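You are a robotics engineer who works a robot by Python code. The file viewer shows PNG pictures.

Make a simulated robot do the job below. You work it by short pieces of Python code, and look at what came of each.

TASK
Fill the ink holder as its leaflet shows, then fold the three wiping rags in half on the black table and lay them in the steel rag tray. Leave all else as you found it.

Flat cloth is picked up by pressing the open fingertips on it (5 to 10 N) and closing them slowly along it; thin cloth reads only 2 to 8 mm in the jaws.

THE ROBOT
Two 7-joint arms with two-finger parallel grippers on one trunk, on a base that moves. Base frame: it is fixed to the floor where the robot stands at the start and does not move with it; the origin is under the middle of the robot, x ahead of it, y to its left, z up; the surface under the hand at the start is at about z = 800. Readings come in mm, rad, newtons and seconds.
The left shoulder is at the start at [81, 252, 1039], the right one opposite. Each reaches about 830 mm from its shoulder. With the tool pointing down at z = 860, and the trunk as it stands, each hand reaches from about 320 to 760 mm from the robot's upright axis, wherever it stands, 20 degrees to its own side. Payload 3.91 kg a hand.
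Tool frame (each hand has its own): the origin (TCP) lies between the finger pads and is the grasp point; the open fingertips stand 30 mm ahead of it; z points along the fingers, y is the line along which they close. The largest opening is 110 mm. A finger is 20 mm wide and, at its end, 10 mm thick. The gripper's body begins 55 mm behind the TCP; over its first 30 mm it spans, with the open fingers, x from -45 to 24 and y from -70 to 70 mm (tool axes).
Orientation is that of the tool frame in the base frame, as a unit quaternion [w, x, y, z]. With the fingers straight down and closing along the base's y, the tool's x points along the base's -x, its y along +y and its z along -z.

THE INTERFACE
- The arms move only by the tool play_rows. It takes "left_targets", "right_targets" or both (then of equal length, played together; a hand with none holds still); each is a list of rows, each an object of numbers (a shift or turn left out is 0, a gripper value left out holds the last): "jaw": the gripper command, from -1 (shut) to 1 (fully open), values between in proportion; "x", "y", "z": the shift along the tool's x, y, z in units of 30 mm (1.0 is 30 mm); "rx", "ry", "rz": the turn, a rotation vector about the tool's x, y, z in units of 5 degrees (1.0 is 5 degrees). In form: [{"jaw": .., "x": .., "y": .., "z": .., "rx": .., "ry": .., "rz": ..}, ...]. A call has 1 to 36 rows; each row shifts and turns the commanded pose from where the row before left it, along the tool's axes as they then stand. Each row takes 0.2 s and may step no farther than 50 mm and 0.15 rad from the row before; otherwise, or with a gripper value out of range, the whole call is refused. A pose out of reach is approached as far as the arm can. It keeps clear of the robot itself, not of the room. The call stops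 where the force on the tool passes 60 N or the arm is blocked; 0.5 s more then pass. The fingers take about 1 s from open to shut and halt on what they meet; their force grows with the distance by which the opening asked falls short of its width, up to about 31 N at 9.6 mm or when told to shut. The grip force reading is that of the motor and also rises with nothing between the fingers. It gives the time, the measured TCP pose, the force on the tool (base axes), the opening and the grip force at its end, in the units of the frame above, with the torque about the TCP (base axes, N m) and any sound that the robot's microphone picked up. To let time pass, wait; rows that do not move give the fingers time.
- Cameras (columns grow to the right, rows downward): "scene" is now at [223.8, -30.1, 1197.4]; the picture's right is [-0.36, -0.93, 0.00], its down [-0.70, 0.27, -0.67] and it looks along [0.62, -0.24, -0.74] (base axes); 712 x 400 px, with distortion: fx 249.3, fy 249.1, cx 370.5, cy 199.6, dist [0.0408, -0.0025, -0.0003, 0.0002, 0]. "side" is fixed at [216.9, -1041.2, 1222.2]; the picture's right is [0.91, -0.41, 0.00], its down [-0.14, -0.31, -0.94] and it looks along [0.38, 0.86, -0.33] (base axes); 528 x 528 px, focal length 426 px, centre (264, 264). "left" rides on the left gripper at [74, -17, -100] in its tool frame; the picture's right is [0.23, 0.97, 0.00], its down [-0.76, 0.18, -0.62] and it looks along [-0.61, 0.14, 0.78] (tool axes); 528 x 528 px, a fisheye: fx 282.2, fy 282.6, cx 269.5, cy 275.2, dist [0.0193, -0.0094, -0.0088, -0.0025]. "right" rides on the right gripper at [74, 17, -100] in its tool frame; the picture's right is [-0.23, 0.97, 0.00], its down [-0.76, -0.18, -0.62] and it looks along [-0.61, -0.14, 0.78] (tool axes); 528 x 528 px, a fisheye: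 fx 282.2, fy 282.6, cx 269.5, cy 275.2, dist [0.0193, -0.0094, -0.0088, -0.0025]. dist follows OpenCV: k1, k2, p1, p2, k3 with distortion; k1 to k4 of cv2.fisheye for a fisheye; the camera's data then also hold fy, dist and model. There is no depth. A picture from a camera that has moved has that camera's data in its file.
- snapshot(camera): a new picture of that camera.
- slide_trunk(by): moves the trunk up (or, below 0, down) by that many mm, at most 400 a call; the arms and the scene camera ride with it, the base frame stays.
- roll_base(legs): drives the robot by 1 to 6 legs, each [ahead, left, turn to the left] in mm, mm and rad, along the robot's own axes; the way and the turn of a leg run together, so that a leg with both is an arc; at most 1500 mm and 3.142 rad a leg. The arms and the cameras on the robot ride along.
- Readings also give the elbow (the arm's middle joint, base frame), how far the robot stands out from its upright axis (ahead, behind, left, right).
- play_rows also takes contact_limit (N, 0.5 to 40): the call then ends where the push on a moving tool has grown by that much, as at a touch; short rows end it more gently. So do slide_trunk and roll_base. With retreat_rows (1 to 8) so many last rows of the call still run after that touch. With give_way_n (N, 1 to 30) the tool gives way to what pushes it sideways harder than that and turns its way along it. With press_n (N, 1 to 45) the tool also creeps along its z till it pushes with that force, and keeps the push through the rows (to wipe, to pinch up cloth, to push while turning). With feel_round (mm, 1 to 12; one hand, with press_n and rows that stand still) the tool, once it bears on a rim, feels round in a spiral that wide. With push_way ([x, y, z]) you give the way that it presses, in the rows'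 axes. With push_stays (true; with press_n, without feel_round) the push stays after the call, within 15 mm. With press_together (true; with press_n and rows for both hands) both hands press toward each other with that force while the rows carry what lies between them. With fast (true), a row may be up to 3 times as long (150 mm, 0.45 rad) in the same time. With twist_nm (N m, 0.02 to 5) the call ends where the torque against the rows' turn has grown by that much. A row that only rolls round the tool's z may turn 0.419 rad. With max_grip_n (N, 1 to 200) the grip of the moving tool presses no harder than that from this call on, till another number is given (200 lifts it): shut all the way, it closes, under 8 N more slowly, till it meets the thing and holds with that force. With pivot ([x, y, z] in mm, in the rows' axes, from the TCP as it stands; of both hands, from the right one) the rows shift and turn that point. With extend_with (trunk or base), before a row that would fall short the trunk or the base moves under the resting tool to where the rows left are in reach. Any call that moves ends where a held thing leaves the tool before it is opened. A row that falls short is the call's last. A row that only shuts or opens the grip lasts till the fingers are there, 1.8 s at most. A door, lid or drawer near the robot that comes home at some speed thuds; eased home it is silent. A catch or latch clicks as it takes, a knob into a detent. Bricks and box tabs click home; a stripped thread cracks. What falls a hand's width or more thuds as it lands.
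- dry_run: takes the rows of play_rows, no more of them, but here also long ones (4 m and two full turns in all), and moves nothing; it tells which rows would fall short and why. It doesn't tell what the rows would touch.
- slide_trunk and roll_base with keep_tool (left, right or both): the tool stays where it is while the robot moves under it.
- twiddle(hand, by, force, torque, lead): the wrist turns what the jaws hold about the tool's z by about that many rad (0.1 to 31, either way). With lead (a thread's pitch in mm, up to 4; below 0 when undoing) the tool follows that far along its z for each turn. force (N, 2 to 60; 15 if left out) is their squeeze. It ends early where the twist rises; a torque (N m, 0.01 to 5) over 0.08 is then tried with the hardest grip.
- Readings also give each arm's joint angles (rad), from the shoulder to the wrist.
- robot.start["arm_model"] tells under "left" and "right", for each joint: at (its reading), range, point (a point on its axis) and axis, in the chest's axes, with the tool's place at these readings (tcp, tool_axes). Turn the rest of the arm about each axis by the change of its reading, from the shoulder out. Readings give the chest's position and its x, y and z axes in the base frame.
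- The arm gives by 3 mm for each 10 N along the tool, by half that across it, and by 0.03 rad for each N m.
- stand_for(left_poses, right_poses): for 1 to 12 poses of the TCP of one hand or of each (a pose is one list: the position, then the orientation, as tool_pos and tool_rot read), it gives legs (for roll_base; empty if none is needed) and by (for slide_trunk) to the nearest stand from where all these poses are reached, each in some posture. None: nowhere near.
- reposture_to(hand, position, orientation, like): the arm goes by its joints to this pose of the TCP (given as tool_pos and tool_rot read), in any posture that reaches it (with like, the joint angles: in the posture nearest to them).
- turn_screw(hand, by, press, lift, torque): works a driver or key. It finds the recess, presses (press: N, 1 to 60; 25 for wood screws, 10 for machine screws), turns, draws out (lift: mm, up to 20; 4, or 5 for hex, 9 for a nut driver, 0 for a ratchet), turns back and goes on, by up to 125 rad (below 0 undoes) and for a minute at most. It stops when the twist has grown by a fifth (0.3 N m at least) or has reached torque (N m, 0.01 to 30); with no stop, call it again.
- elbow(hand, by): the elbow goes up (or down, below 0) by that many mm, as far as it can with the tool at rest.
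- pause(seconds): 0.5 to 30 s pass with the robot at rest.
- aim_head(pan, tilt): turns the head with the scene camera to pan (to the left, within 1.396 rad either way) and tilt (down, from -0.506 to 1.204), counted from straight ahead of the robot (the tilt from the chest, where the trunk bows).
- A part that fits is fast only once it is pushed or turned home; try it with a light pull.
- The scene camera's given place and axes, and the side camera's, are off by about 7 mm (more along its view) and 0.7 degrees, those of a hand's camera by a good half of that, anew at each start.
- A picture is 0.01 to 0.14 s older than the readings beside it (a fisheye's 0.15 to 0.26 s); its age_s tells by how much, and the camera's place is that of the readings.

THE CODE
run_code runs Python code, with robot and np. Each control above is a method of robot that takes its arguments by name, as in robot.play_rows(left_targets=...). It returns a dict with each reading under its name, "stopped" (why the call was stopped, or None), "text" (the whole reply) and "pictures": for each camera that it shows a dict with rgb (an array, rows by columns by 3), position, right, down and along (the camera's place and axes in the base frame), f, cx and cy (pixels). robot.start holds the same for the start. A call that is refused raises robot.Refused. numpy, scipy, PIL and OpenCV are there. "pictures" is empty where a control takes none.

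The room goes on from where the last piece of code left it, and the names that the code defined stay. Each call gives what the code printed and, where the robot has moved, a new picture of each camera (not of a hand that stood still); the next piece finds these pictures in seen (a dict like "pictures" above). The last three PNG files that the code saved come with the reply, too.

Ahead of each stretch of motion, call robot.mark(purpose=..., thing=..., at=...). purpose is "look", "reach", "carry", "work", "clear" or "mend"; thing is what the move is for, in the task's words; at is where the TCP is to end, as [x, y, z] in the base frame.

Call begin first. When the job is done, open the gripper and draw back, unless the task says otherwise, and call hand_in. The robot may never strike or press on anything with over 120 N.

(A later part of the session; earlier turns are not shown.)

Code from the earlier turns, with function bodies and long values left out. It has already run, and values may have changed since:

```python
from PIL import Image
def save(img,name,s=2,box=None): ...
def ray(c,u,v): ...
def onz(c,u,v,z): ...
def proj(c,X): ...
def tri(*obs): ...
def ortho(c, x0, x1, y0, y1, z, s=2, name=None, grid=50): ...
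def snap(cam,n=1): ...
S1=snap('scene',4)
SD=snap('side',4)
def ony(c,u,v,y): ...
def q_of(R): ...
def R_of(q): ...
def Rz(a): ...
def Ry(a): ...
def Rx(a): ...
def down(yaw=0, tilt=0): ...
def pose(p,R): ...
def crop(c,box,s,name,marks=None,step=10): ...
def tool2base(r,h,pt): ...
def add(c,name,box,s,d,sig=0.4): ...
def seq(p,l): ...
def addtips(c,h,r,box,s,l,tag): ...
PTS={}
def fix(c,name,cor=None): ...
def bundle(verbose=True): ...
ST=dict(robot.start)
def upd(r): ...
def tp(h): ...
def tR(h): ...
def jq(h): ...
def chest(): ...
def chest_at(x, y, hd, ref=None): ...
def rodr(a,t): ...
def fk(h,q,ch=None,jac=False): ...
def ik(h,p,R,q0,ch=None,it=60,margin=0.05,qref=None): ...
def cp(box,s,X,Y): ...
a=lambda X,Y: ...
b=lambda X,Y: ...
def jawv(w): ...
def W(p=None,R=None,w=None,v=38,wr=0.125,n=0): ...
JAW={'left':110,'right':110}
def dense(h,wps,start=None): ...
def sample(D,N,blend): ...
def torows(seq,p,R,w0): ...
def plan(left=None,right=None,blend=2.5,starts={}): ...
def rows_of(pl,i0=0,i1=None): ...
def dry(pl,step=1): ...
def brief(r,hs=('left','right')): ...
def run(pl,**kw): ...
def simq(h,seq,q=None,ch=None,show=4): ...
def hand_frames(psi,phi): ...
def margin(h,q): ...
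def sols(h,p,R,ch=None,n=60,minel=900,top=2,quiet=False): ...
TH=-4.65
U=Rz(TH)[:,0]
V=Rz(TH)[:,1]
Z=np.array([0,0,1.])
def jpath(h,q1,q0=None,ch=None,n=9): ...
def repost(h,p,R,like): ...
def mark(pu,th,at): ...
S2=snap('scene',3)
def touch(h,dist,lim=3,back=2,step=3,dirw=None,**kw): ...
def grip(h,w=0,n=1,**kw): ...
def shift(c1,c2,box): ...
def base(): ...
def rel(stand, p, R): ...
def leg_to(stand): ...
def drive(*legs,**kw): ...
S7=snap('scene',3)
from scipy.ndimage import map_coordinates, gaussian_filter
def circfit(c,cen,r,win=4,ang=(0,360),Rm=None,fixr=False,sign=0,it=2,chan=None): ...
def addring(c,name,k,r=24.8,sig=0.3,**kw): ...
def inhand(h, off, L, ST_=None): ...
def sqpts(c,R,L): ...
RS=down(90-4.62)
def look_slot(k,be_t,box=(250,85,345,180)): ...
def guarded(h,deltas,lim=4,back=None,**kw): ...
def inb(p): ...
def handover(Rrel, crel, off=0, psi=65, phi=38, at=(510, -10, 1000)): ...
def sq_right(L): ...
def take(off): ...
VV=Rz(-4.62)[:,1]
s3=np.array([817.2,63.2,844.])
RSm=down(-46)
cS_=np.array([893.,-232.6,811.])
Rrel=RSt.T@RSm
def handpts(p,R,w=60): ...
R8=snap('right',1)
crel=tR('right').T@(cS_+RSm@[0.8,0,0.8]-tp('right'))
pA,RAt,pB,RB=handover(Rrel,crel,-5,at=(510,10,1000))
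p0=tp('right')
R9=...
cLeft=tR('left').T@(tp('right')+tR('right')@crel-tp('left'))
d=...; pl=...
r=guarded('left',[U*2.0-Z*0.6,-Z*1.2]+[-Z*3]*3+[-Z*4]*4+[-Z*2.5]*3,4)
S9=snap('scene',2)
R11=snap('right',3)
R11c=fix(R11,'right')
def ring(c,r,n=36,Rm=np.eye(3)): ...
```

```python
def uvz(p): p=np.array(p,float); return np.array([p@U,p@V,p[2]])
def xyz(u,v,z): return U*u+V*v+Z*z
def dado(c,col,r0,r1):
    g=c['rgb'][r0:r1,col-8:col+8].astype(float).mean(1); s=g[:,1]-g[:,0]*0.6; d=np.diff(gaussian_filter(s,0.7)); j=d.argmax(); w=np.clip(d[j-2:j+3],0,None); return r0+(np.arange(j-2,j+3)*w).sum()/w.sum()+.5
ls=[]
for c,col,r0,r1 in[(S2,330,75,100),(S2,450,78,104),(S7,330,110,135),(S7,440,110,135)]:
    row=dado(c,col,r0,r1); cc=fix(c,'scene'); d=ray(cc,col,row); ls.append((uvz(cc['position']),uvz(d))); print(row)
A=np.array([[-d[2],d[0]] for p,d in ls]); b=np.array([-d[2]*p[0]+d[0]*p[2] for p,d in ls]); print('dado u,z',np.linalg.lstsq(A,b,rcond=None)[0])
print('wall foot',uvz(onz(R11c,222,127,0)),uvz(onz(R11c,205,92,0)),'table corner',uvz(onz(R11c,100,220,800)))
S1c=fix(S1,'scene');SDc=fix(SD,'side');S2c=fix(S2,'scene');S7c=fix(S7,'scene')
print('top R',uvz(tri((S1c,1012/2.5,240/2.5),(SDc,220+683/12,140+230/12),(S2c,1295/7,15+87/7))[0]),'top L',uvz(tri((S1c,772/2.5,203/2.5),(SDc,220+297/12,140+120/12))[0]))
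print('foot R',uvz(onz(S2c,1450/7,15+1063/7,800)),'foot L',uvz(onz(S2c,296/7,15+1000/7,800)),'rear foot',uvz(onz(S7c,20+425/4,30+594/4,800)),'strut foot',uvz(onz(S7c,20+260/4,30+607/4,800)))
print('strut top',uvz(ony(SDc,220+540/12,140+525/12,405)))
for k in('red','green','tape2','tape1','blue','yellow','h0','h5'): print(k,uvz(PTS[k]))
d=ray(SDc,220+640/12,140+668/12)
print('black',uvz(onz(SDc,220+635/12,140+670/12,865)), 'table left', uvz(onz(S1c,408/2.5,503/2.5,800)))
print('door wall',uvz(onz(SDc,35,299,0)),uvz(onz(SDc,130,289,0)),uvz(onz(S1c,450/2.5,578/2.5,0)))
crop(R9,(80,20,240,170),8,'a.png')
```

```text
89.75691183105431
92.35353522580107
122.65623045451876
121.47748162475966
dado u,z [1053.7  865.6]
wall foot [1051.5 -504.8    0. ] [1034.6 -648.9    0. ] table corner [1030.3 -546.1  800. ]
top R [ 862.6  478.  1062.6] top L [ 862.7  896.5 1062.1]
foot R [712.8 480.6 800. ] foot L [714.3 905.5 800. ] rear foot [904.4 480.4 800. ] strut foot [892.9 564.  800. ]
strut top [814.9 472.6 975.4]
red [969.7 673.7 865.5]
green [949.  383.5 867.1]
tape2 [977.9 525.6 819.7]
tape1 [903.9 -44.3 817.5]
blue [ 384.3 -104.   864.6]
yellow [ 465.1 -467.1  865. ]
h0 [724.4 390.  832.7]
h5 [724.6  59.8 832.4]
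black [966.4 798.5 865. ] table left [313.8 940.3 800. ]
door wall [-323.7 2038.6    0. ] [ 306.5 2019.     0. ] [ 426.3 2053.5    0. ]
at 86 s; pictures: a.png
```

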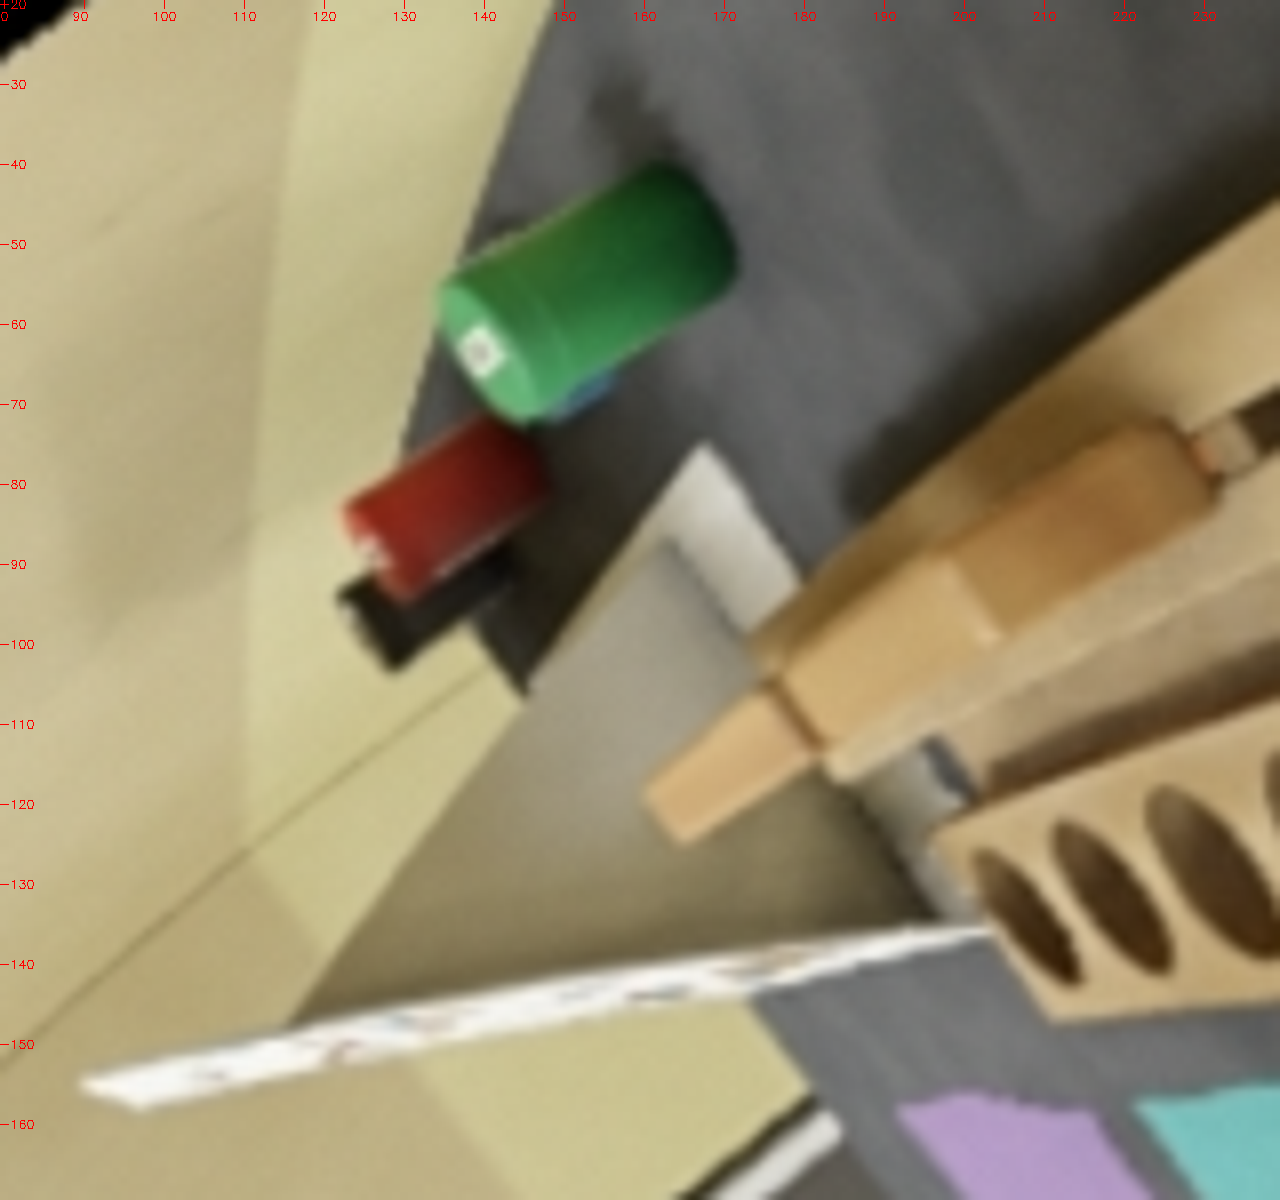

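```python
mark('clear','small squeegee',inb([410,290,1000]))
r=grip('left',46)
pW=np.array([804.2,-560.6,865.])
pl=plan(left=[W(tp('left')+[0,0,60],v=22),W(inb([410,290,1000]),down(150+TH),84)],right=[W(pW+[0,0,35],down(70),v=10),W(pW,v=7)])
simq('left',pl['left']); d=dry(pl)
if 'short' not in d['text']:
    mark('reach','white ink pot',pW)
    r=run(pl)
    R12=snap('right',2)
    r=grip('right',0)
    R13=snap('right',2); R13c=fix(R13,'right')
    cen,rr,e=circfit(R13c,[tp('right')[0],tp('right')[1],865],24,win=5,sign=-1,ang=(20,130),it=3,fixr=True); print('top in tool',tR('right').T@(cen-tp('right')),e)
    cen2,rr,e=circfit(R13c,[tp('right')[0],tp('right')[1],800],24,win=5,sign=-1,ang=(200,300),it=3,fixr=True); print('foot in tool',tR('right').T@(cen2-tp('right')),e)
    crop(R13,(190,130,370,340),5,'a.png',proj(R13c,np.vstack([ring(cen,24),ring(cen2,24)])))
```

```text
t 86.8 stopped: None | base [189.7, -122.0, -0.086] chest [251.5, -129.1, 1052.1]
  left [813.5, 14.7, 894.4] F [0.2, 0.0, -0.4] T [-0.01, 0.02, 0.04] w 46.5 0.0 q [2.35, 0.52, -1.75, 1.35, -1.39, 1.52, -0.76] el [597.7, 236.5, 1092.0]
   ["left joints allow a turn about the tool's z of: [2.094, -3.84]"]
left maxerr 0.2 min margin 0.25 end q [2.72, 1.1, -1.74, 2.12, -1.18, 1.73, 0.51] elbow [ 464.9  390.2 1131.4]
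dry 14 rows: every row is in reach
t 90.2 stopped: None | base [189.7, -122.0, -0.086] chest [251.5, -129.1, 1052.1]
  left [625.4, 135.2, 1000.0] F [0.1, -0.3, -0.2] T [0.0, 0.02, 0.0] w 83.5 0.0 q [2.71, 1.11, -1.73, 2.11, -1.18, 1.73, 0.49] el [465.4, 390.5, 1126.6]
  right [803.9, -559.1, 865.4] F [0.7, 1.1, 0.9] T [0.02, 0.0, 0.0] w 75.9 0.1 q [2.2, 0.72, -1.6, 1.04, 1.6, -1.58, -0.99] el [497.7, -600.2, 1052.4]
   ["left joints allow a turn about the tool's z of: [3.491, -2.443]", "right joints allow a turn about the tool's z of: [4.014, -1.92]"]
  err left [2.3 3.5 0. ] [-0.15, 0.29, -0.15]
  err right [-0.3  1.5  0.4] [-0.07, 0.09, 0.05]
t 91.2 stopped: None | base [189.7, -122.0, -0.086] chest [251.6, -129.1, 1052.1]
  right [804.0, -559.2, 865.5] F [-0.4, -0.6, -0.4] T [0.05, 0.02, 0.0] w 47.9 30.6 q [2.2, 0.72, -1.6, 1.04, 1.6, -1.58, -0.99] el [497.7, -600.2, 1052.4]
   ["right joints allow a turn about the tool's z of: [4.014, -1.92]"]
top in tool [2.8 0.6 0.5] 0.09693563384228848
foot in tool [ 1.7  0.  65.5] 0.10017837632553463
at 91 s; pictures: scene, right, left, side, a.png
```

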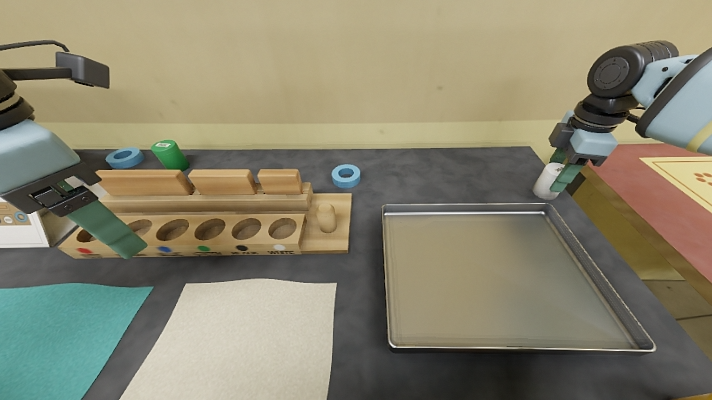

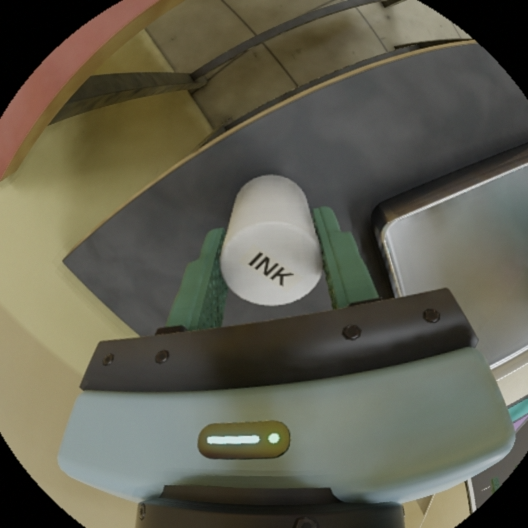

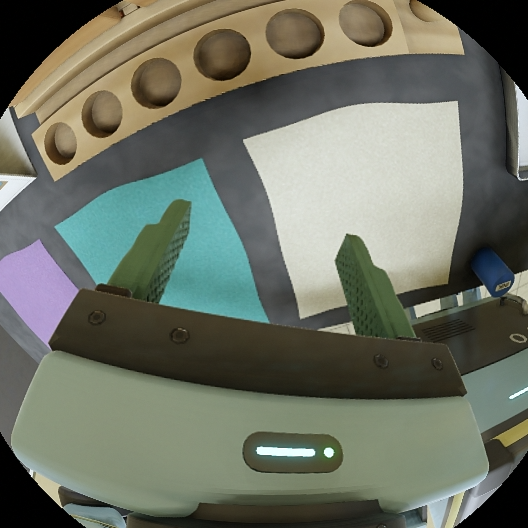

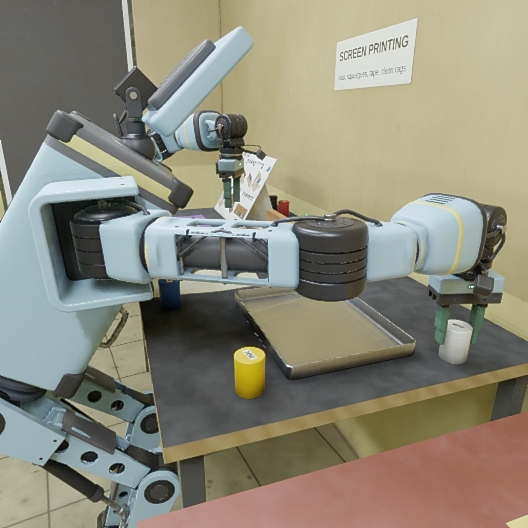

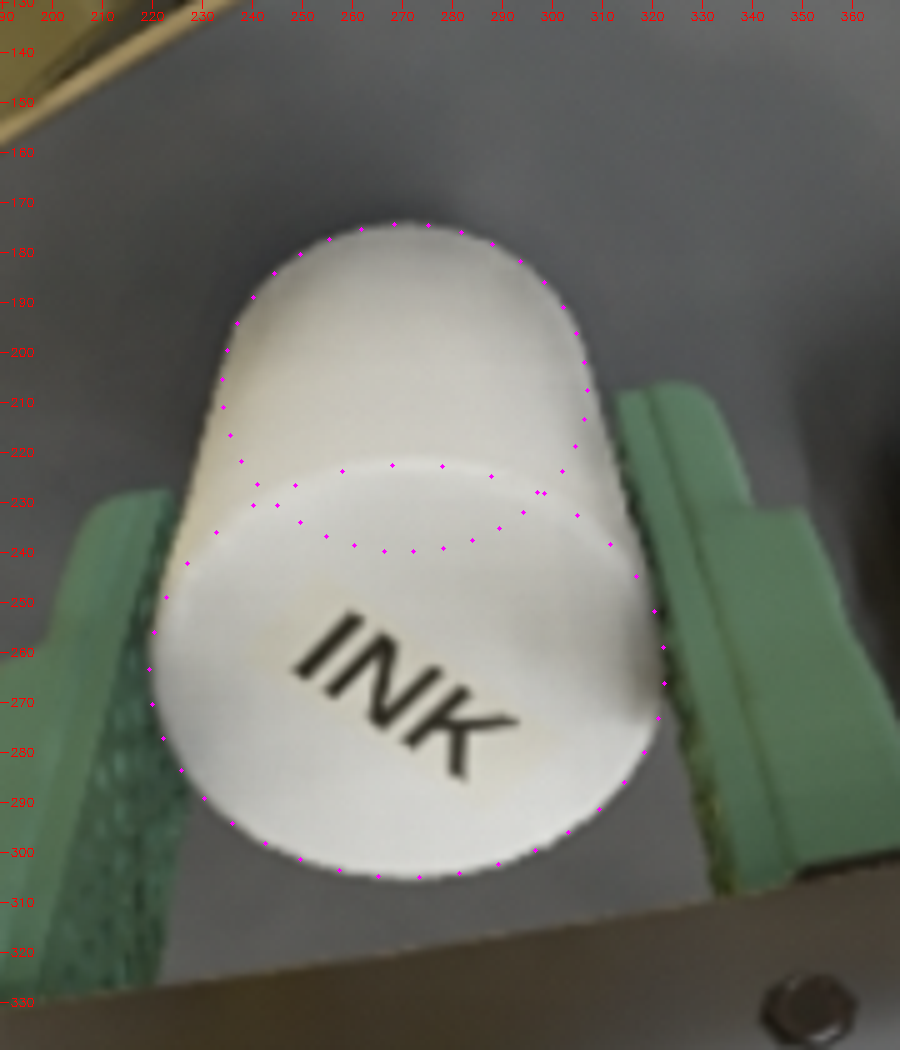

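```python
def pot_in_tool(h,zfoot=800):
    c=snap(h,2); cc=fix(c,h); a0=np.degrees(np.arctan2(tR(h)[1,0],tR(h)[0,0]))
    best=None
    for sg in(-1,1,0):
        cen,rr,e=circfit(cc,[tp(h)[0],tp(h)[1],zfoot],23.7,win=5,sign=sg,ang=(a0-55,a0+55),it=3,fixr=True); print(sg,tR(h).T@(cen-tp(h)),round(e,2))
    return c
ft=np.array([2.0,0,65.5])
RP=down(90+TH); hole=PTS['h5'].copy(); hole[2]=832.2
goal=hole-RP@ft
mark('carry','white ink pot',goal-[0,0,22])
pl=plan(right=[W(tp('right')+[-15,10,75],v=28),W(goal+[-30,-60,72],RP),W(goal+[-3,-3,55],v=25),W(goal+[0,0,16],v=16),W(n=1)])
simq('right',pl['right']); d=dry(pl)
def hole_view(h,hole,ft,span=60,name='a.png'):
    c=snap(h,3); cc=fix(c,h); f=tp(h)+tR(h)@ft; v=cc['position']-f; a0=np.degrees(np.arctan2(v[1],v[0]))
    cen,rr,e=circfit(cc,hole,25.5,win=2.5,sign=1,ang=(a0-span,a0+span),it=3,fixr=True)
    print('hole seen - model',cen-hole,'fit',round(e,2),'| foot - hole u,v,z',uvz(f-cen))
    uv=proj(cc,hole)[0].astype(int)
    crop(c,(uv[0]-70,uv[1]-70,uv[0]+70,uv[1]+40),7,name,proj(cc,np.vstack([ring(cen,25.5),ring(f,23.7,72)])))
    return cen,f
if 'short' not in d['text']:
    r=run(pl); cen,f=hole_view('right',hole,ft)
    S12=snap('scene',2); crop(S12,(230,170,340,260),9,'b.png',proj(fix(S12,'scene'),np.vstack([ring(hole,25.5),ring(f,23.7,72)])))
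```

```text
right maxerr 6.5 min margin 0.05 end q [2.3, -0.35, -1.57, 0.83, 1.7, -1.6, -0.39] elbow [ 557.1 -264.6 1083.3]
dry 25 rows: right hand would fall short: row 19, 20, 21 (row 19: the arm would meet the robot's body; short by 22.0 mm and 0.0 rad; no clear posture reaches the last pose from here; it does with the base 71.0 mm ahead and 71.0 to the left; it does with the tool turned by [0.262, -0.017, 0.0] rad about the base axes; with extend_with the robot looks for a place from which the rows are in reach)
at 91 s; pictures: scene, side
```

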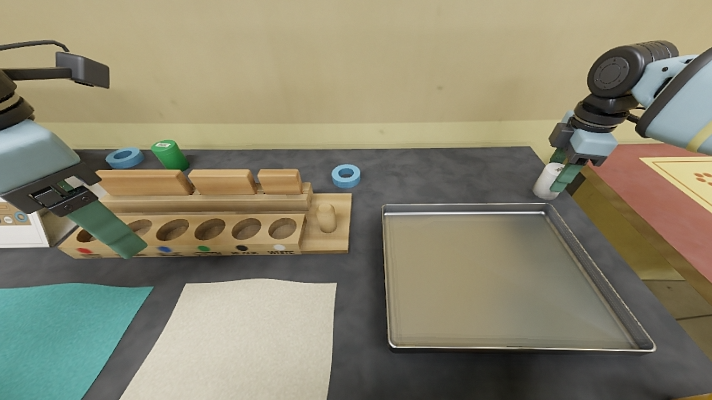

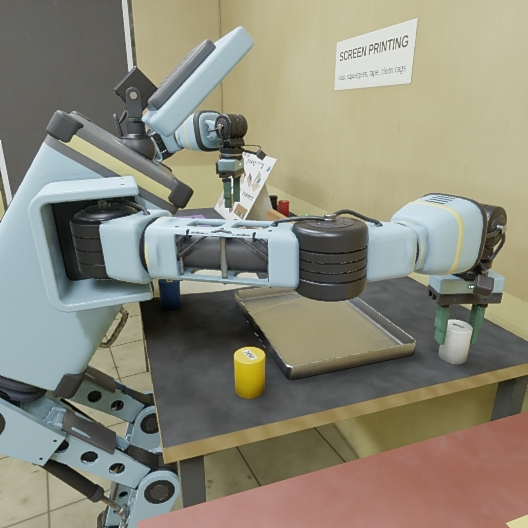

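```python
def stand_uv(u,v,hd=0): p=xyz(u,v,0); return (p[0],p[1],TH+hd)
def test(stand,h,poses,q0=None):
    # dry-run a chain of world poses as if the base stood at stand
    wp=[W(*rel(stand,p,R),v=70,wr=.25) for p,R in poses]; pl=plan(**{h:wp},blend=1); simq(h,pl[h]); return dry(pl)
Hs=[PTS['h%d'%i].copy() for i in range(6)]
for hh in Hs: hh[2]=832.2
yel=np.array([*PTS['yellow'][:2],865.]); blu=np.array([*PTS['blue'][:2],865.])
for st2 in[stand_uv(150,320),stand_uv(160,335)]:
    print(st2)
    test(st2,'right',[(Hs[5]+[0,0,130],RP),(Hs[5]+[0,0,45],RP),(yel+[0,0,90],down(20)),(yel,down(20)),(yel+[0,0,100],down(20)),(Hs[1]+[0,0,130],RP),(Hs[1]+[0,0,45],RP)])
    test(st2,'right',[(Hs[5]+[0,0,130],RP),(blu+[0,0,90],down(20)),(blu,down(20)),(blu+[0,0,100],down(20)),(Hs[2]+[0,0,130],RP),(Hs[2]+[0,0,45],RP)])
```

```text
(np.float64(175.44827597474244), np.float64(306.786411787567), -4.65)
right maxerr 0.2 min margin 0.06 end q [2.22, 0.11, -1.59, 1.22, 1.63, -1.58, -0.45] elbow [ 578.8 -415.1 1061.8]
dry 29 rows: every row is in reach
right maxerr 27.2 min margin 0.05 end q [2.24, 0.29, -1.62, 1.38, 1.65, -1.56, -0.48] elbow [ 566.5 -475.9 1067.2]
dry 20 rows: right hand would fall short: row 9, 10, 11, 12 (row 9: joint 4 at its end (1 is at the shoulder); short by 37.0 mm and 0.07 rad; another posture of the arm reaches the last pose; with extend_with the robot looks for a place from which the rows are in reach)
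(np.float64(186.63139230652038), np.float64(320.9263519964194), -4.65)
right maxerr 0.3 min margin 0.06 end q [2.22, 0.17, -1.59, 1.32, 1.63, -1.58, -0.42] elbow [ 576.1 -435.3 1062.1]
dry 29 rows: every row is in reach
right maxerr 23.4 min margin 0.05 end q [2.2, 0.35, -1.56, 1.46, 1.61, -1.6, -0.46] elbow [ 561.2 -494.3 1056.6]
dry 20 rows: right hand would fall short: row 9, 10, 11 (row 9: joint 4 at its end (1 is at the shoulder); short by 32.0 mm and 0.052 rad; another posture of the arm reaches the last pose; with extend_with the robot looks for a place from which the rows are in reach)
at 91 s; pictures: scene, side
```

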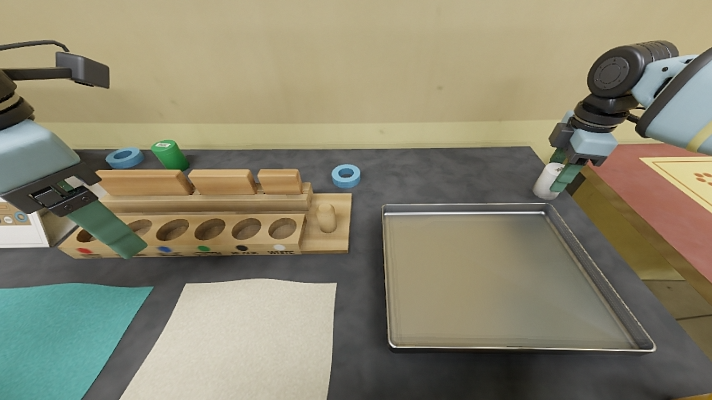

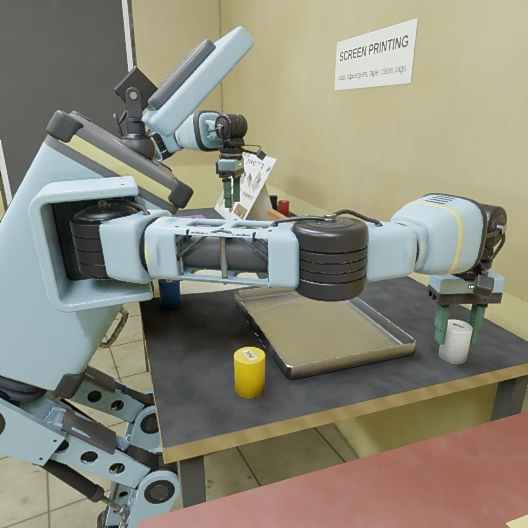

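```python
st2=stand_uv(180,170)
p_,R_=rel(st2,goal+[0,0,70]-U*10,RP)
pl=plan(right=[W(tp('right')+[-15,10,80],v=28),W(p_,R_)])
d=dry(pl)
if 'short' not in d['text']:
    r=run(pl)
    r=drive(leg_to(st2))
    r=run(plan(right=[W(goal+[0,0,45],RP,v=20),W(goal+[0,0,16],v=16)],blend=2))
    cen,f=hole_view('right',hole,ft)
    S12=snap('scene',2); S12c=fix(S12,'scene'); uv=proj(S12c,hole)[0].astype(int); crop(S12,(uv[0]-55,uv[1]-55,uv[0]+55,uv[1]+35),9,'b.png',proj(S12c,np.vstack([ring(hole,25.5),ring(f,23.7,72)])))
```

```text
dry 13 rows: every row is in reach
t 94.2 stopped: None | base [189.7, -122.0, -0.086] chest [251.4, -128.1, 1053.2]
  right [713.1, -276.1, 967.6] F [0.4, -0.9, -0.7] T [-0.01, -0.02, -0.03] w 47.9 30.9 q [2.37, 0.46, -1.52, 1.59, 1.77, -1.71, -0.42] el [537.2, -525.8, 1112.2]
   ["right joints allow a turn about the tool's z of: [3.491, -2.618]"]
  err right [ 0.1 -0.4 -0.1] [0.17, 0.15, -0.02]
t 97.3 stopped: None | base [191.4, 156.4, -0.08] chest [252.9, 149.9, 1053.2]
  left [627.7, 416.5, 998.4] F [-0.7, 1.0, -0.8] T [-0.01, 0.0, -0.01] w 83.5 0.2 q [2.71, 1.1, -1.74, 2.11, -1.18, 1.73, 0.49] el [462.8, 671.0, 1128.0]
  right [715.8, 4.4, 967.2] F [-0.3, -0.4, -2.2] T [0.0, -0.01, 0.0] w 47.9 30.6 q [2.37, 0.46, -1.52, 1.59, 1.77, -1.71, -0.42] el [541.8, -247.8, 1108.9]
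stands out [593.0, 315.0, 605.0, 440.0]
t 98.7 stopped: None | base [191.4, 156.8, -0.08] chest [254.4, 151.1, 1052.4]
  right [727.8, 4.8, 913.2] F [-0.7, 0.5, -0.9] T [-0.01, 0.0, 0.01] w 47.9 30.8 q [2.27, 0.46, -1.56, 1.58, 1.67, -1.64, -0.44] el [548.5, -246.5, 1079.7]
   ["right joints allow a turn about the tool's z of: [3.491, -2.443]"]
  err right [ 0.6  1.9 -0.5] [-0.25, -0.23, 0.03]
hole seen - model [-0.3 -1.8  0. ] fit 0.11 | foot - hole u,v,z [ 0.8  3.6 15.5]
at 99 s; pictures: scene, right, left, side, a.png, b.png
```

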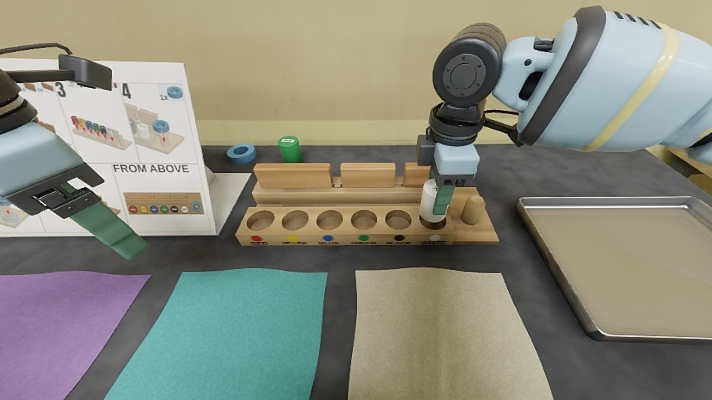

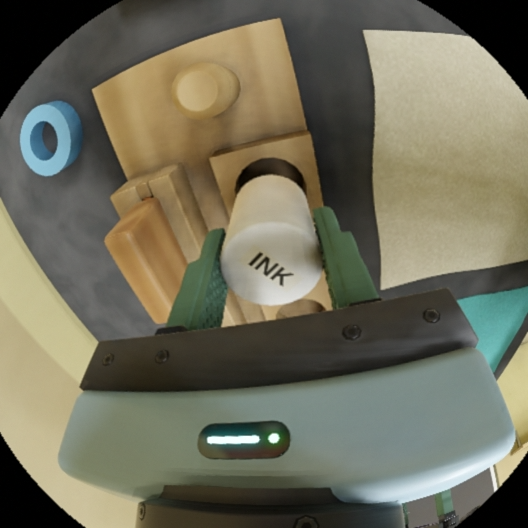

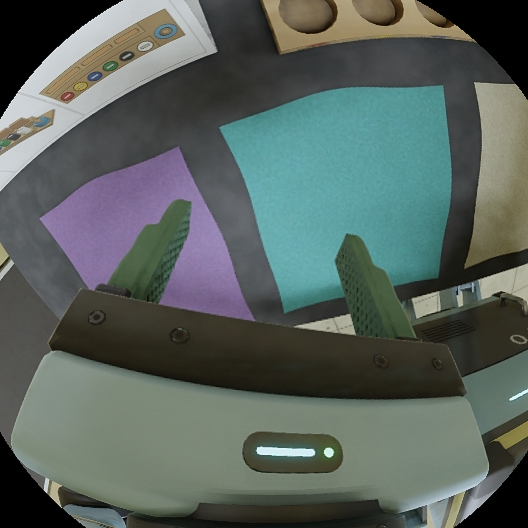

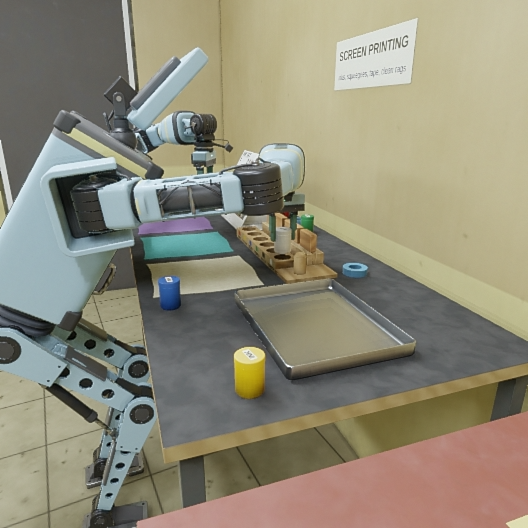

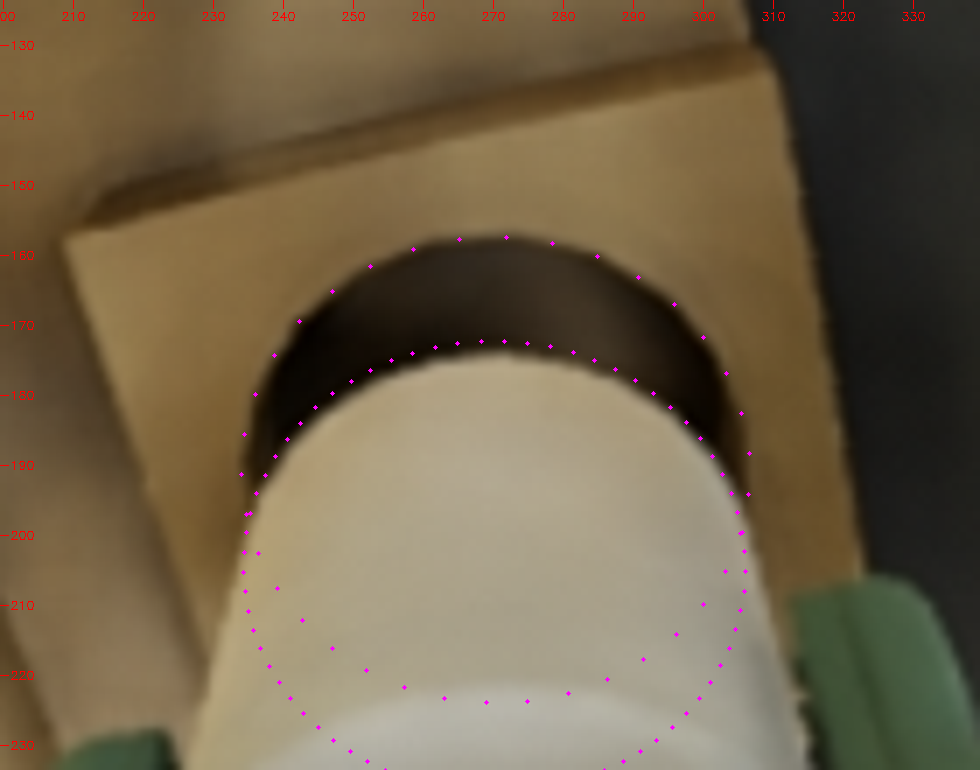

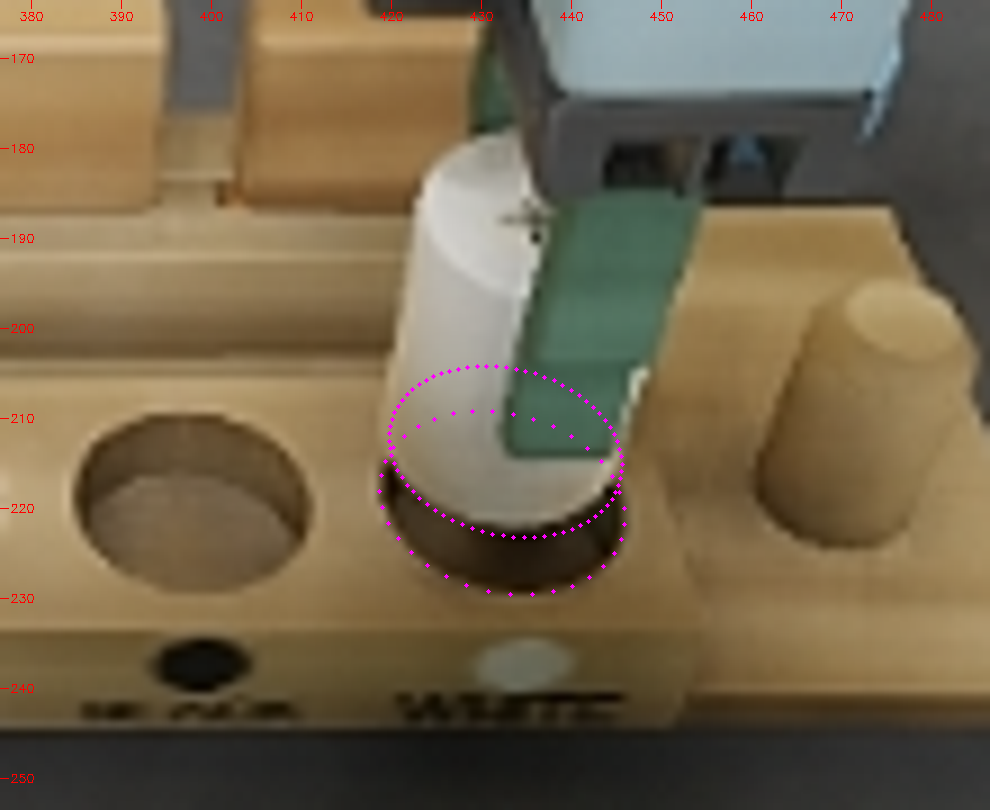

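```python
def seat(h,du,dv,height,lim=4,depth=22):
    n=max(2,int(round((height-3)/4.5))); d=(U*du+V*dv-Z*(height-3))/n
    return guarded(h,[d]*n+[-Z*3]*2+[-Z*4.5]*int(np.ceil((depth-9)/4.5))+[-Z*2.5]*4,lim)
r=seat('right',-1.0,-3.5,15.5)
print('foot z',(tp('right')+tR('right')@ft)[2])
```

```text
t 101.6 stopped: stopped in row 12 (right hand): the force on the tool changed by as much as was asked; the commanded pose now lies on the row's line, as far along as the tool got | base [191.4, 156.8, -0.08] chest [251.9, 151.3, 1056.5]
  right [726.1, 1.2, 877.4] F [-1.0, 0.1, 0.3] T [0.04, 0.02, -0.03] w 47.9 31.2 q [2.22, 0.48, -1.6, 1.61, 1.63, -1.58, -0.44] el [549.8, -249.0, 1064.8]
   ["right joints allow a turn about the tool's z of: [3.491, -2.443]", "stopped in row 12 (right hand): the force on the tool changed by as much as was asked; the commanded pose now lies on the row's line, as far along as the tool got"]
foot z 811.9093157638927
at 102 s; pictures: scene, right, side
```

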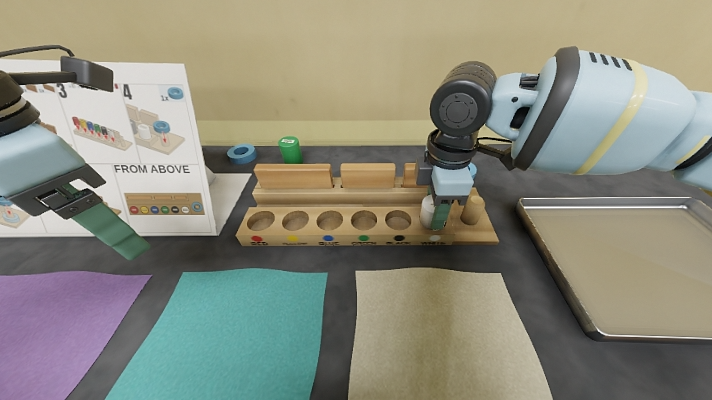

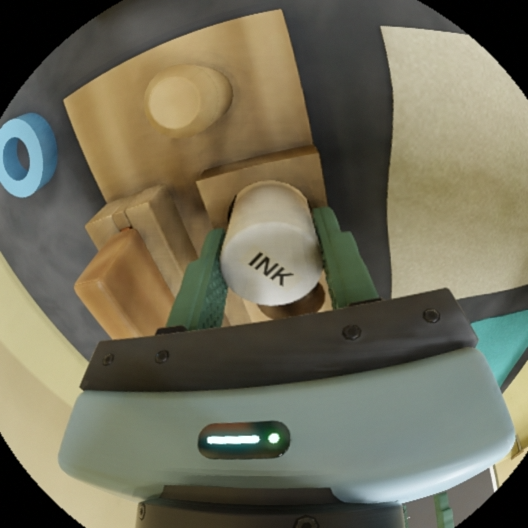

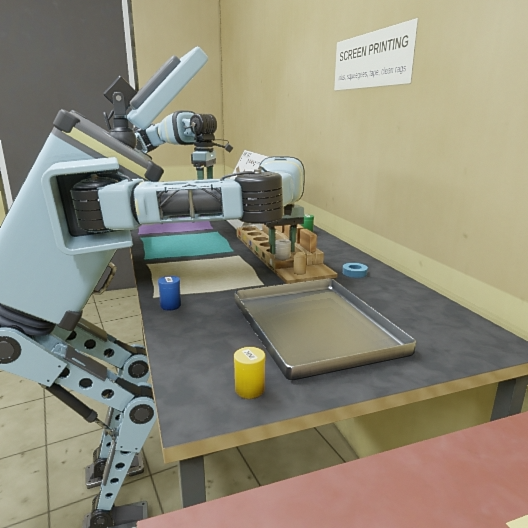

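```python
R14=snap('right',3); ST14=dict(ST)
mark('clear','white ink pot',tp('right')+[0,0,55])
r=grip('right',68)
mark('reach','yellow ink pot',yel)
RY=down(20)
pl=plan(right=[W(tp('right')+[0,0,58],v=24),W(yel+[0,0,75],RY,76),W(yel+[0,0,55],v=15)])
simq('right',pl['right']); d=dry(pl)
def find_top(h,guess,z=865,r=24,sign=0,box=60,name='a.png',span=110):
    c=snap(h,2); cc=fix(c,h); g=np.array([guess[0],guess[1],z]); v=g-cc['position']; a0=np.degrees(np.arctan2(v[1],v[0]))
    cen,rr,e=circfit(cc,g,r,win=8,sign=sign,ang=(a0-span,a0+span),it=4,fixr=True); print('top',cen,'moved',cen-g,'fit',round(e,2))
    uv=proj(cc,cen)[0].astype(int); crop(c,(uv[0]-box,uv[1]-box-20,uv[0]+box,uv[1]+box),5,name,proj(cc,np.vstack([ring(cen,r),ring([cen[0],cen[1],800],r)])))
    return cen
if 'short' not in d['text']:
    r=run(pl); yel=find_top('right',yel)
```

```text
t 102.2 stopped: None | base [191.4, 156.8, -0.08] chest [252.0, 151.3, 1056.5]
  right [726.1, 1.2, 877.3] F [0.2, 0.0, 0.4] T [-0.01, 0.01, -0.02] w 67.9 0.1 q [2.22, 0.48, -1.6, 1.61, 1.63, -1.58, -0.44] el [549.8, -249.0, 1064.8]
   ["right joints allow a turn about the tool's z of: [3.491, -2.443]"]
right maxerr 0.2 min margin 0.12 end q [2.38, 1.92, -1.52, 1.81, 1.56, -1.84, -0.54] elbow [ 141.1 -416.9 1027.7]
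dry 22 rows: every row is in reach
t 107.0 stopped: None | base [191.4, 156.8, -0.08] chest [251.8, 152.3, 1055.7]
  right [428.1, -503.8, 919.5] F [-0.1, 0.7, 1.5] T [0.01, -0.01, 0.0] w 74.9 0.0 q [2.17, 1.92, -1.38, 1.8, 1.62, -1.77, -0.55] el [136.6, -416.3, 1047.4]
   ["right joints allow a turn about the tool's z of: [3.491, -2.443]"]
  err right [ 2.4 -0.5 -0.5] [0.11, 0.02, -0.19]
top [ 423.9 -502.6  865. ] moved [-1.8  0.7  0. ] fit 0.1
at 107 s; pictures: scene, right, side, a.png
```

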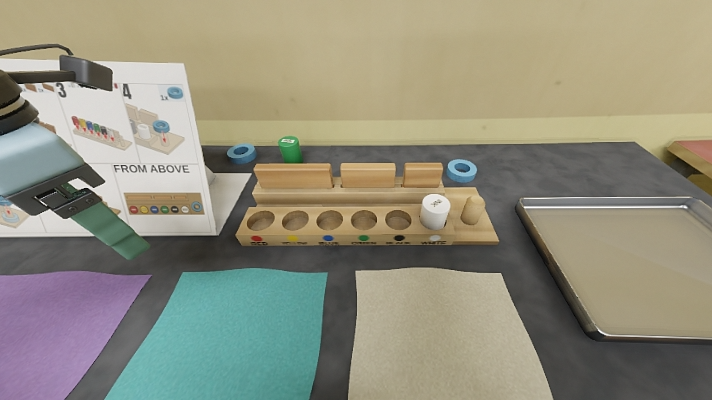

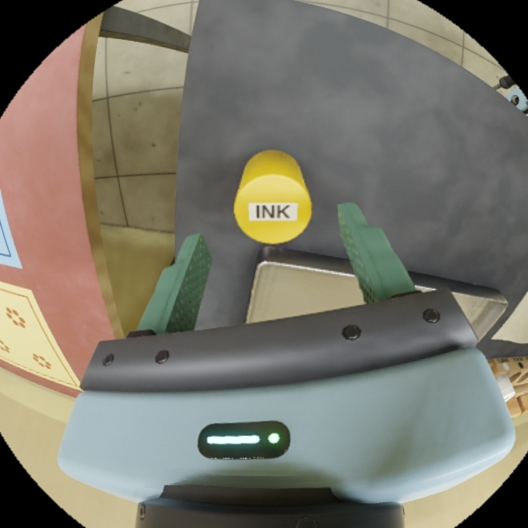

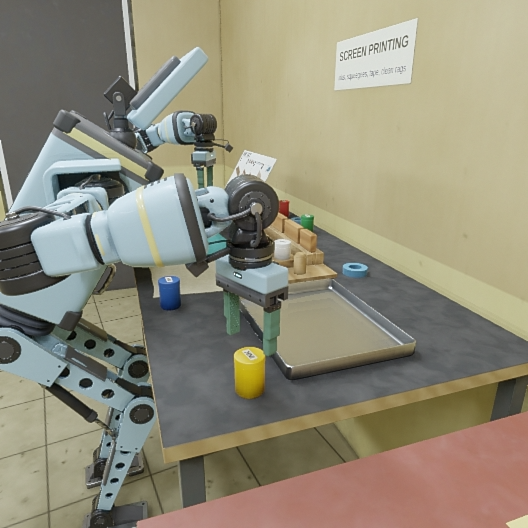

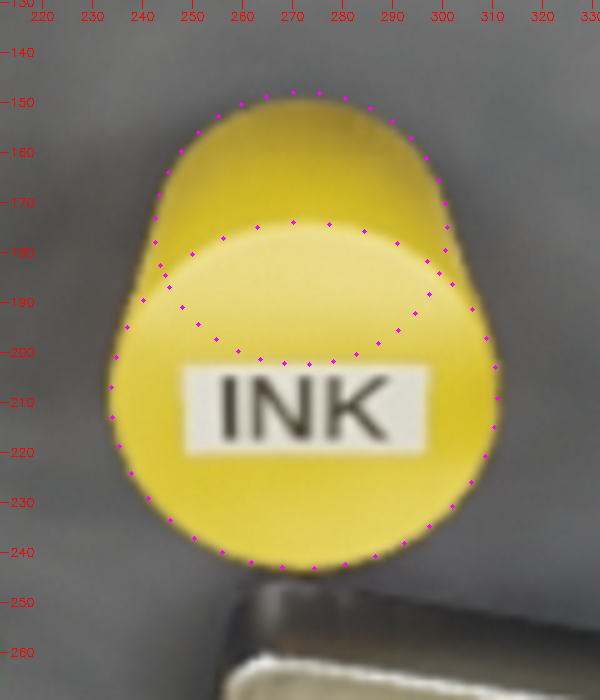

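```python
def hole_view(h,hole,ft,span=60,name='a.png',rf=23.4):
    c=snap(h,3); cc=fix(c,h); f0=tp(h)+tR(h)@ft; v=cc['position']-f0; a0=np.degrees(np.arctan2(v[1],v[0]))
    cen,rr,e=circfit(cc,hole,25.5,win=3,sign=1,ang=(a0-span,a0+span),it=3,fixr=True)
    f,rr,e2=circfit(cc,f0,rf,win=3,sign=0,ang=(a0-span,a0+span),it=3,fixr=True)
    print('hole seen - model',uvz(cen-hole),round(e,2),'| foot seen - model',uvz(f-f0),round(e2,2),'| foot - hole seen',uvz(f-cen),'model',uvz(f0-hole))
    uv=proj(cc,hole)[0].astype(int)
    crop(c,(uv[0]-60,uv[1]-60,uv[0]+60,uv[1]+30),6,name,proj(cc,np.vstack([ring(cen,25.5),ring(f,rf,72)])))
    S=snap('scene',2); Sc=fix(S,'scene'); uv=proj(Sc,hole)[0].astype(int); crop(S,(uv[0]-45,uv[1]-45,uv[0]+45,uv[1]+25),9,'b.png',proj(Sc,np.vstack([ring(hole,25.5),ring(f0,rf,72)])))
    return uvz(f-cen)
r=run(plan(right=[W(yel,RY,v=18)],blend=2))
r=grip('right',0); assert 45<ST['right_gripper_width']<51
ft=tR('right').T@(np.array([yel[0],yel[1],800])-tp('right')); ft[1]=0; print(ft)
hole=Hs[1]; goal=hole-RP@ft
mark('carry','yellow ink pot',goal-[0,0,22])
st2=stand_uv(170,420)
p_,R_=rel(st2,goal+[0,0,70]-U*10,RP)
pl=plan(right=[W(tp('right')+[10,20,85],v=28),W(p_,R_)])
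d=dry(pl)
if 'short' not in d['text']:
    r=run(pl)
    r=drive(leg_to(st2))
    r=run(plan(right=[W(goal+[0,0,45],RP,v=20),W(goal+[0,0,16],v=16)],blend=2))
    e=hole_view('right',hole,ft)
```

```text
t 108.6 stopped: None | base [191.4, 156.8, -0.08] chest [253.5, 150.6, 1057.0]
  right [422.3, -501.6, 863.3] F [-0.5, -0.5, -0.4] T [-0.01, 0.0, 0.01] w 74.9 0.1 q [2.17, 1.96, -1.56, 1.84, 1.57, -1.61, -0.56] el [126.9, -409.7, 1042.3]
   ["right joints allow a turn about the tool's z of: [3.491, -2.443]"]
  err right [-1.6  1.  -1.7] [0.23, 0.04, 0.28]
t 109.7 stopped: None | base [191.4, 156.8, -0.08] chest [253.6, 150.5, 1057.0]
  right [422.4, -502.0, 863.6] F [0.0, -0.7, 0.3] T [0.01, -0.05, 0.01] w 47.5 31.2 q [2.17, 1.96, -1.56, 1.84, 1.57, -1.61, -0.56] el [126.9, -409.7, 1042.3]
   ["right joints allow a turn about the tool's z of: [3.491, -2.443]"]
[-1.2  0.  63.6]
dry 21 rows: every row is in reach
t 114.3 stopped: None | base [191.4, 156.8, -0.08] chest [253.4, 151.3, 1049.8]
  right [727.4, 15.8, 965.2] F [-0.1, 0.3, -1.7] T [-0.03, -0.02, 0.0] w 47.5 30.0 q [2.31, 0.41, -1.43, 1.53, 1.7, -1.78, -0.42] el [554.7, -229.4, 1089.5]
   ["right joints allow a turn about the tool's z of: [3.491, -2.443]"]
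  err right [ 0.8 -0.8 -0.6] [-0.33, -0.15, -0.28]
t 117.4 stopped: None | base [200.3, 402.5, -0.074] chest [265.1, 399.7, 1050.1]
  left [636.5, 665.7, 998.5] F [0.6, 0.5, -0.1] T [0.02, 0.01, -0.01] w 83.5 0.1 q [2.72, 1.1, -1.73, 2.11, -1.18, 1.73, 0.49] el [474.3, 922.7, 1128.3]
  right [739.3, 267.5, 965.5] F [-0.2, -0.6, -0.5] T [-0.02, 0.02, 0.01] w 47.5 30.9 q [2.31, 0.41, -1.43, 1.53, 1.7, -1.78, -0.42] el [564.9, 16.8, 1088.9]
stands out [602.0, 316.0, 605.0, 426.0]
t 118.8 stopped: None | base [200.3, 402.7, -0.074] chest [265.2, 399.6, 1050.1]
  right [748.9, 265.1, 909.6] F [0.0, -0.2, -2.0] T [-0.01, 0.01, -0.01] w 47.5 30.8 q [2.21, 0.42, -1.46, 1.54, 1.62, -1.7, -0.44] el [569.4, 14.7, 1060.1]
   ["right joints allow a turn about the tool's z of: [3.491, -2.443]"]
  err right [ 0.4  1.9 -2.2] [0.08, -0.08, -0.13]
hole seen - model [-0.1 -2.4  0. ] 0.21 | foot seen - model [ 0.8 -1.2  0. ] 0.16 | foot - hole seen [ 1.2  3.3 13.8] model [ 0.4  2.  13.8]
at 119 s; pictures: scene, right, left, side, a.png, b.png
```

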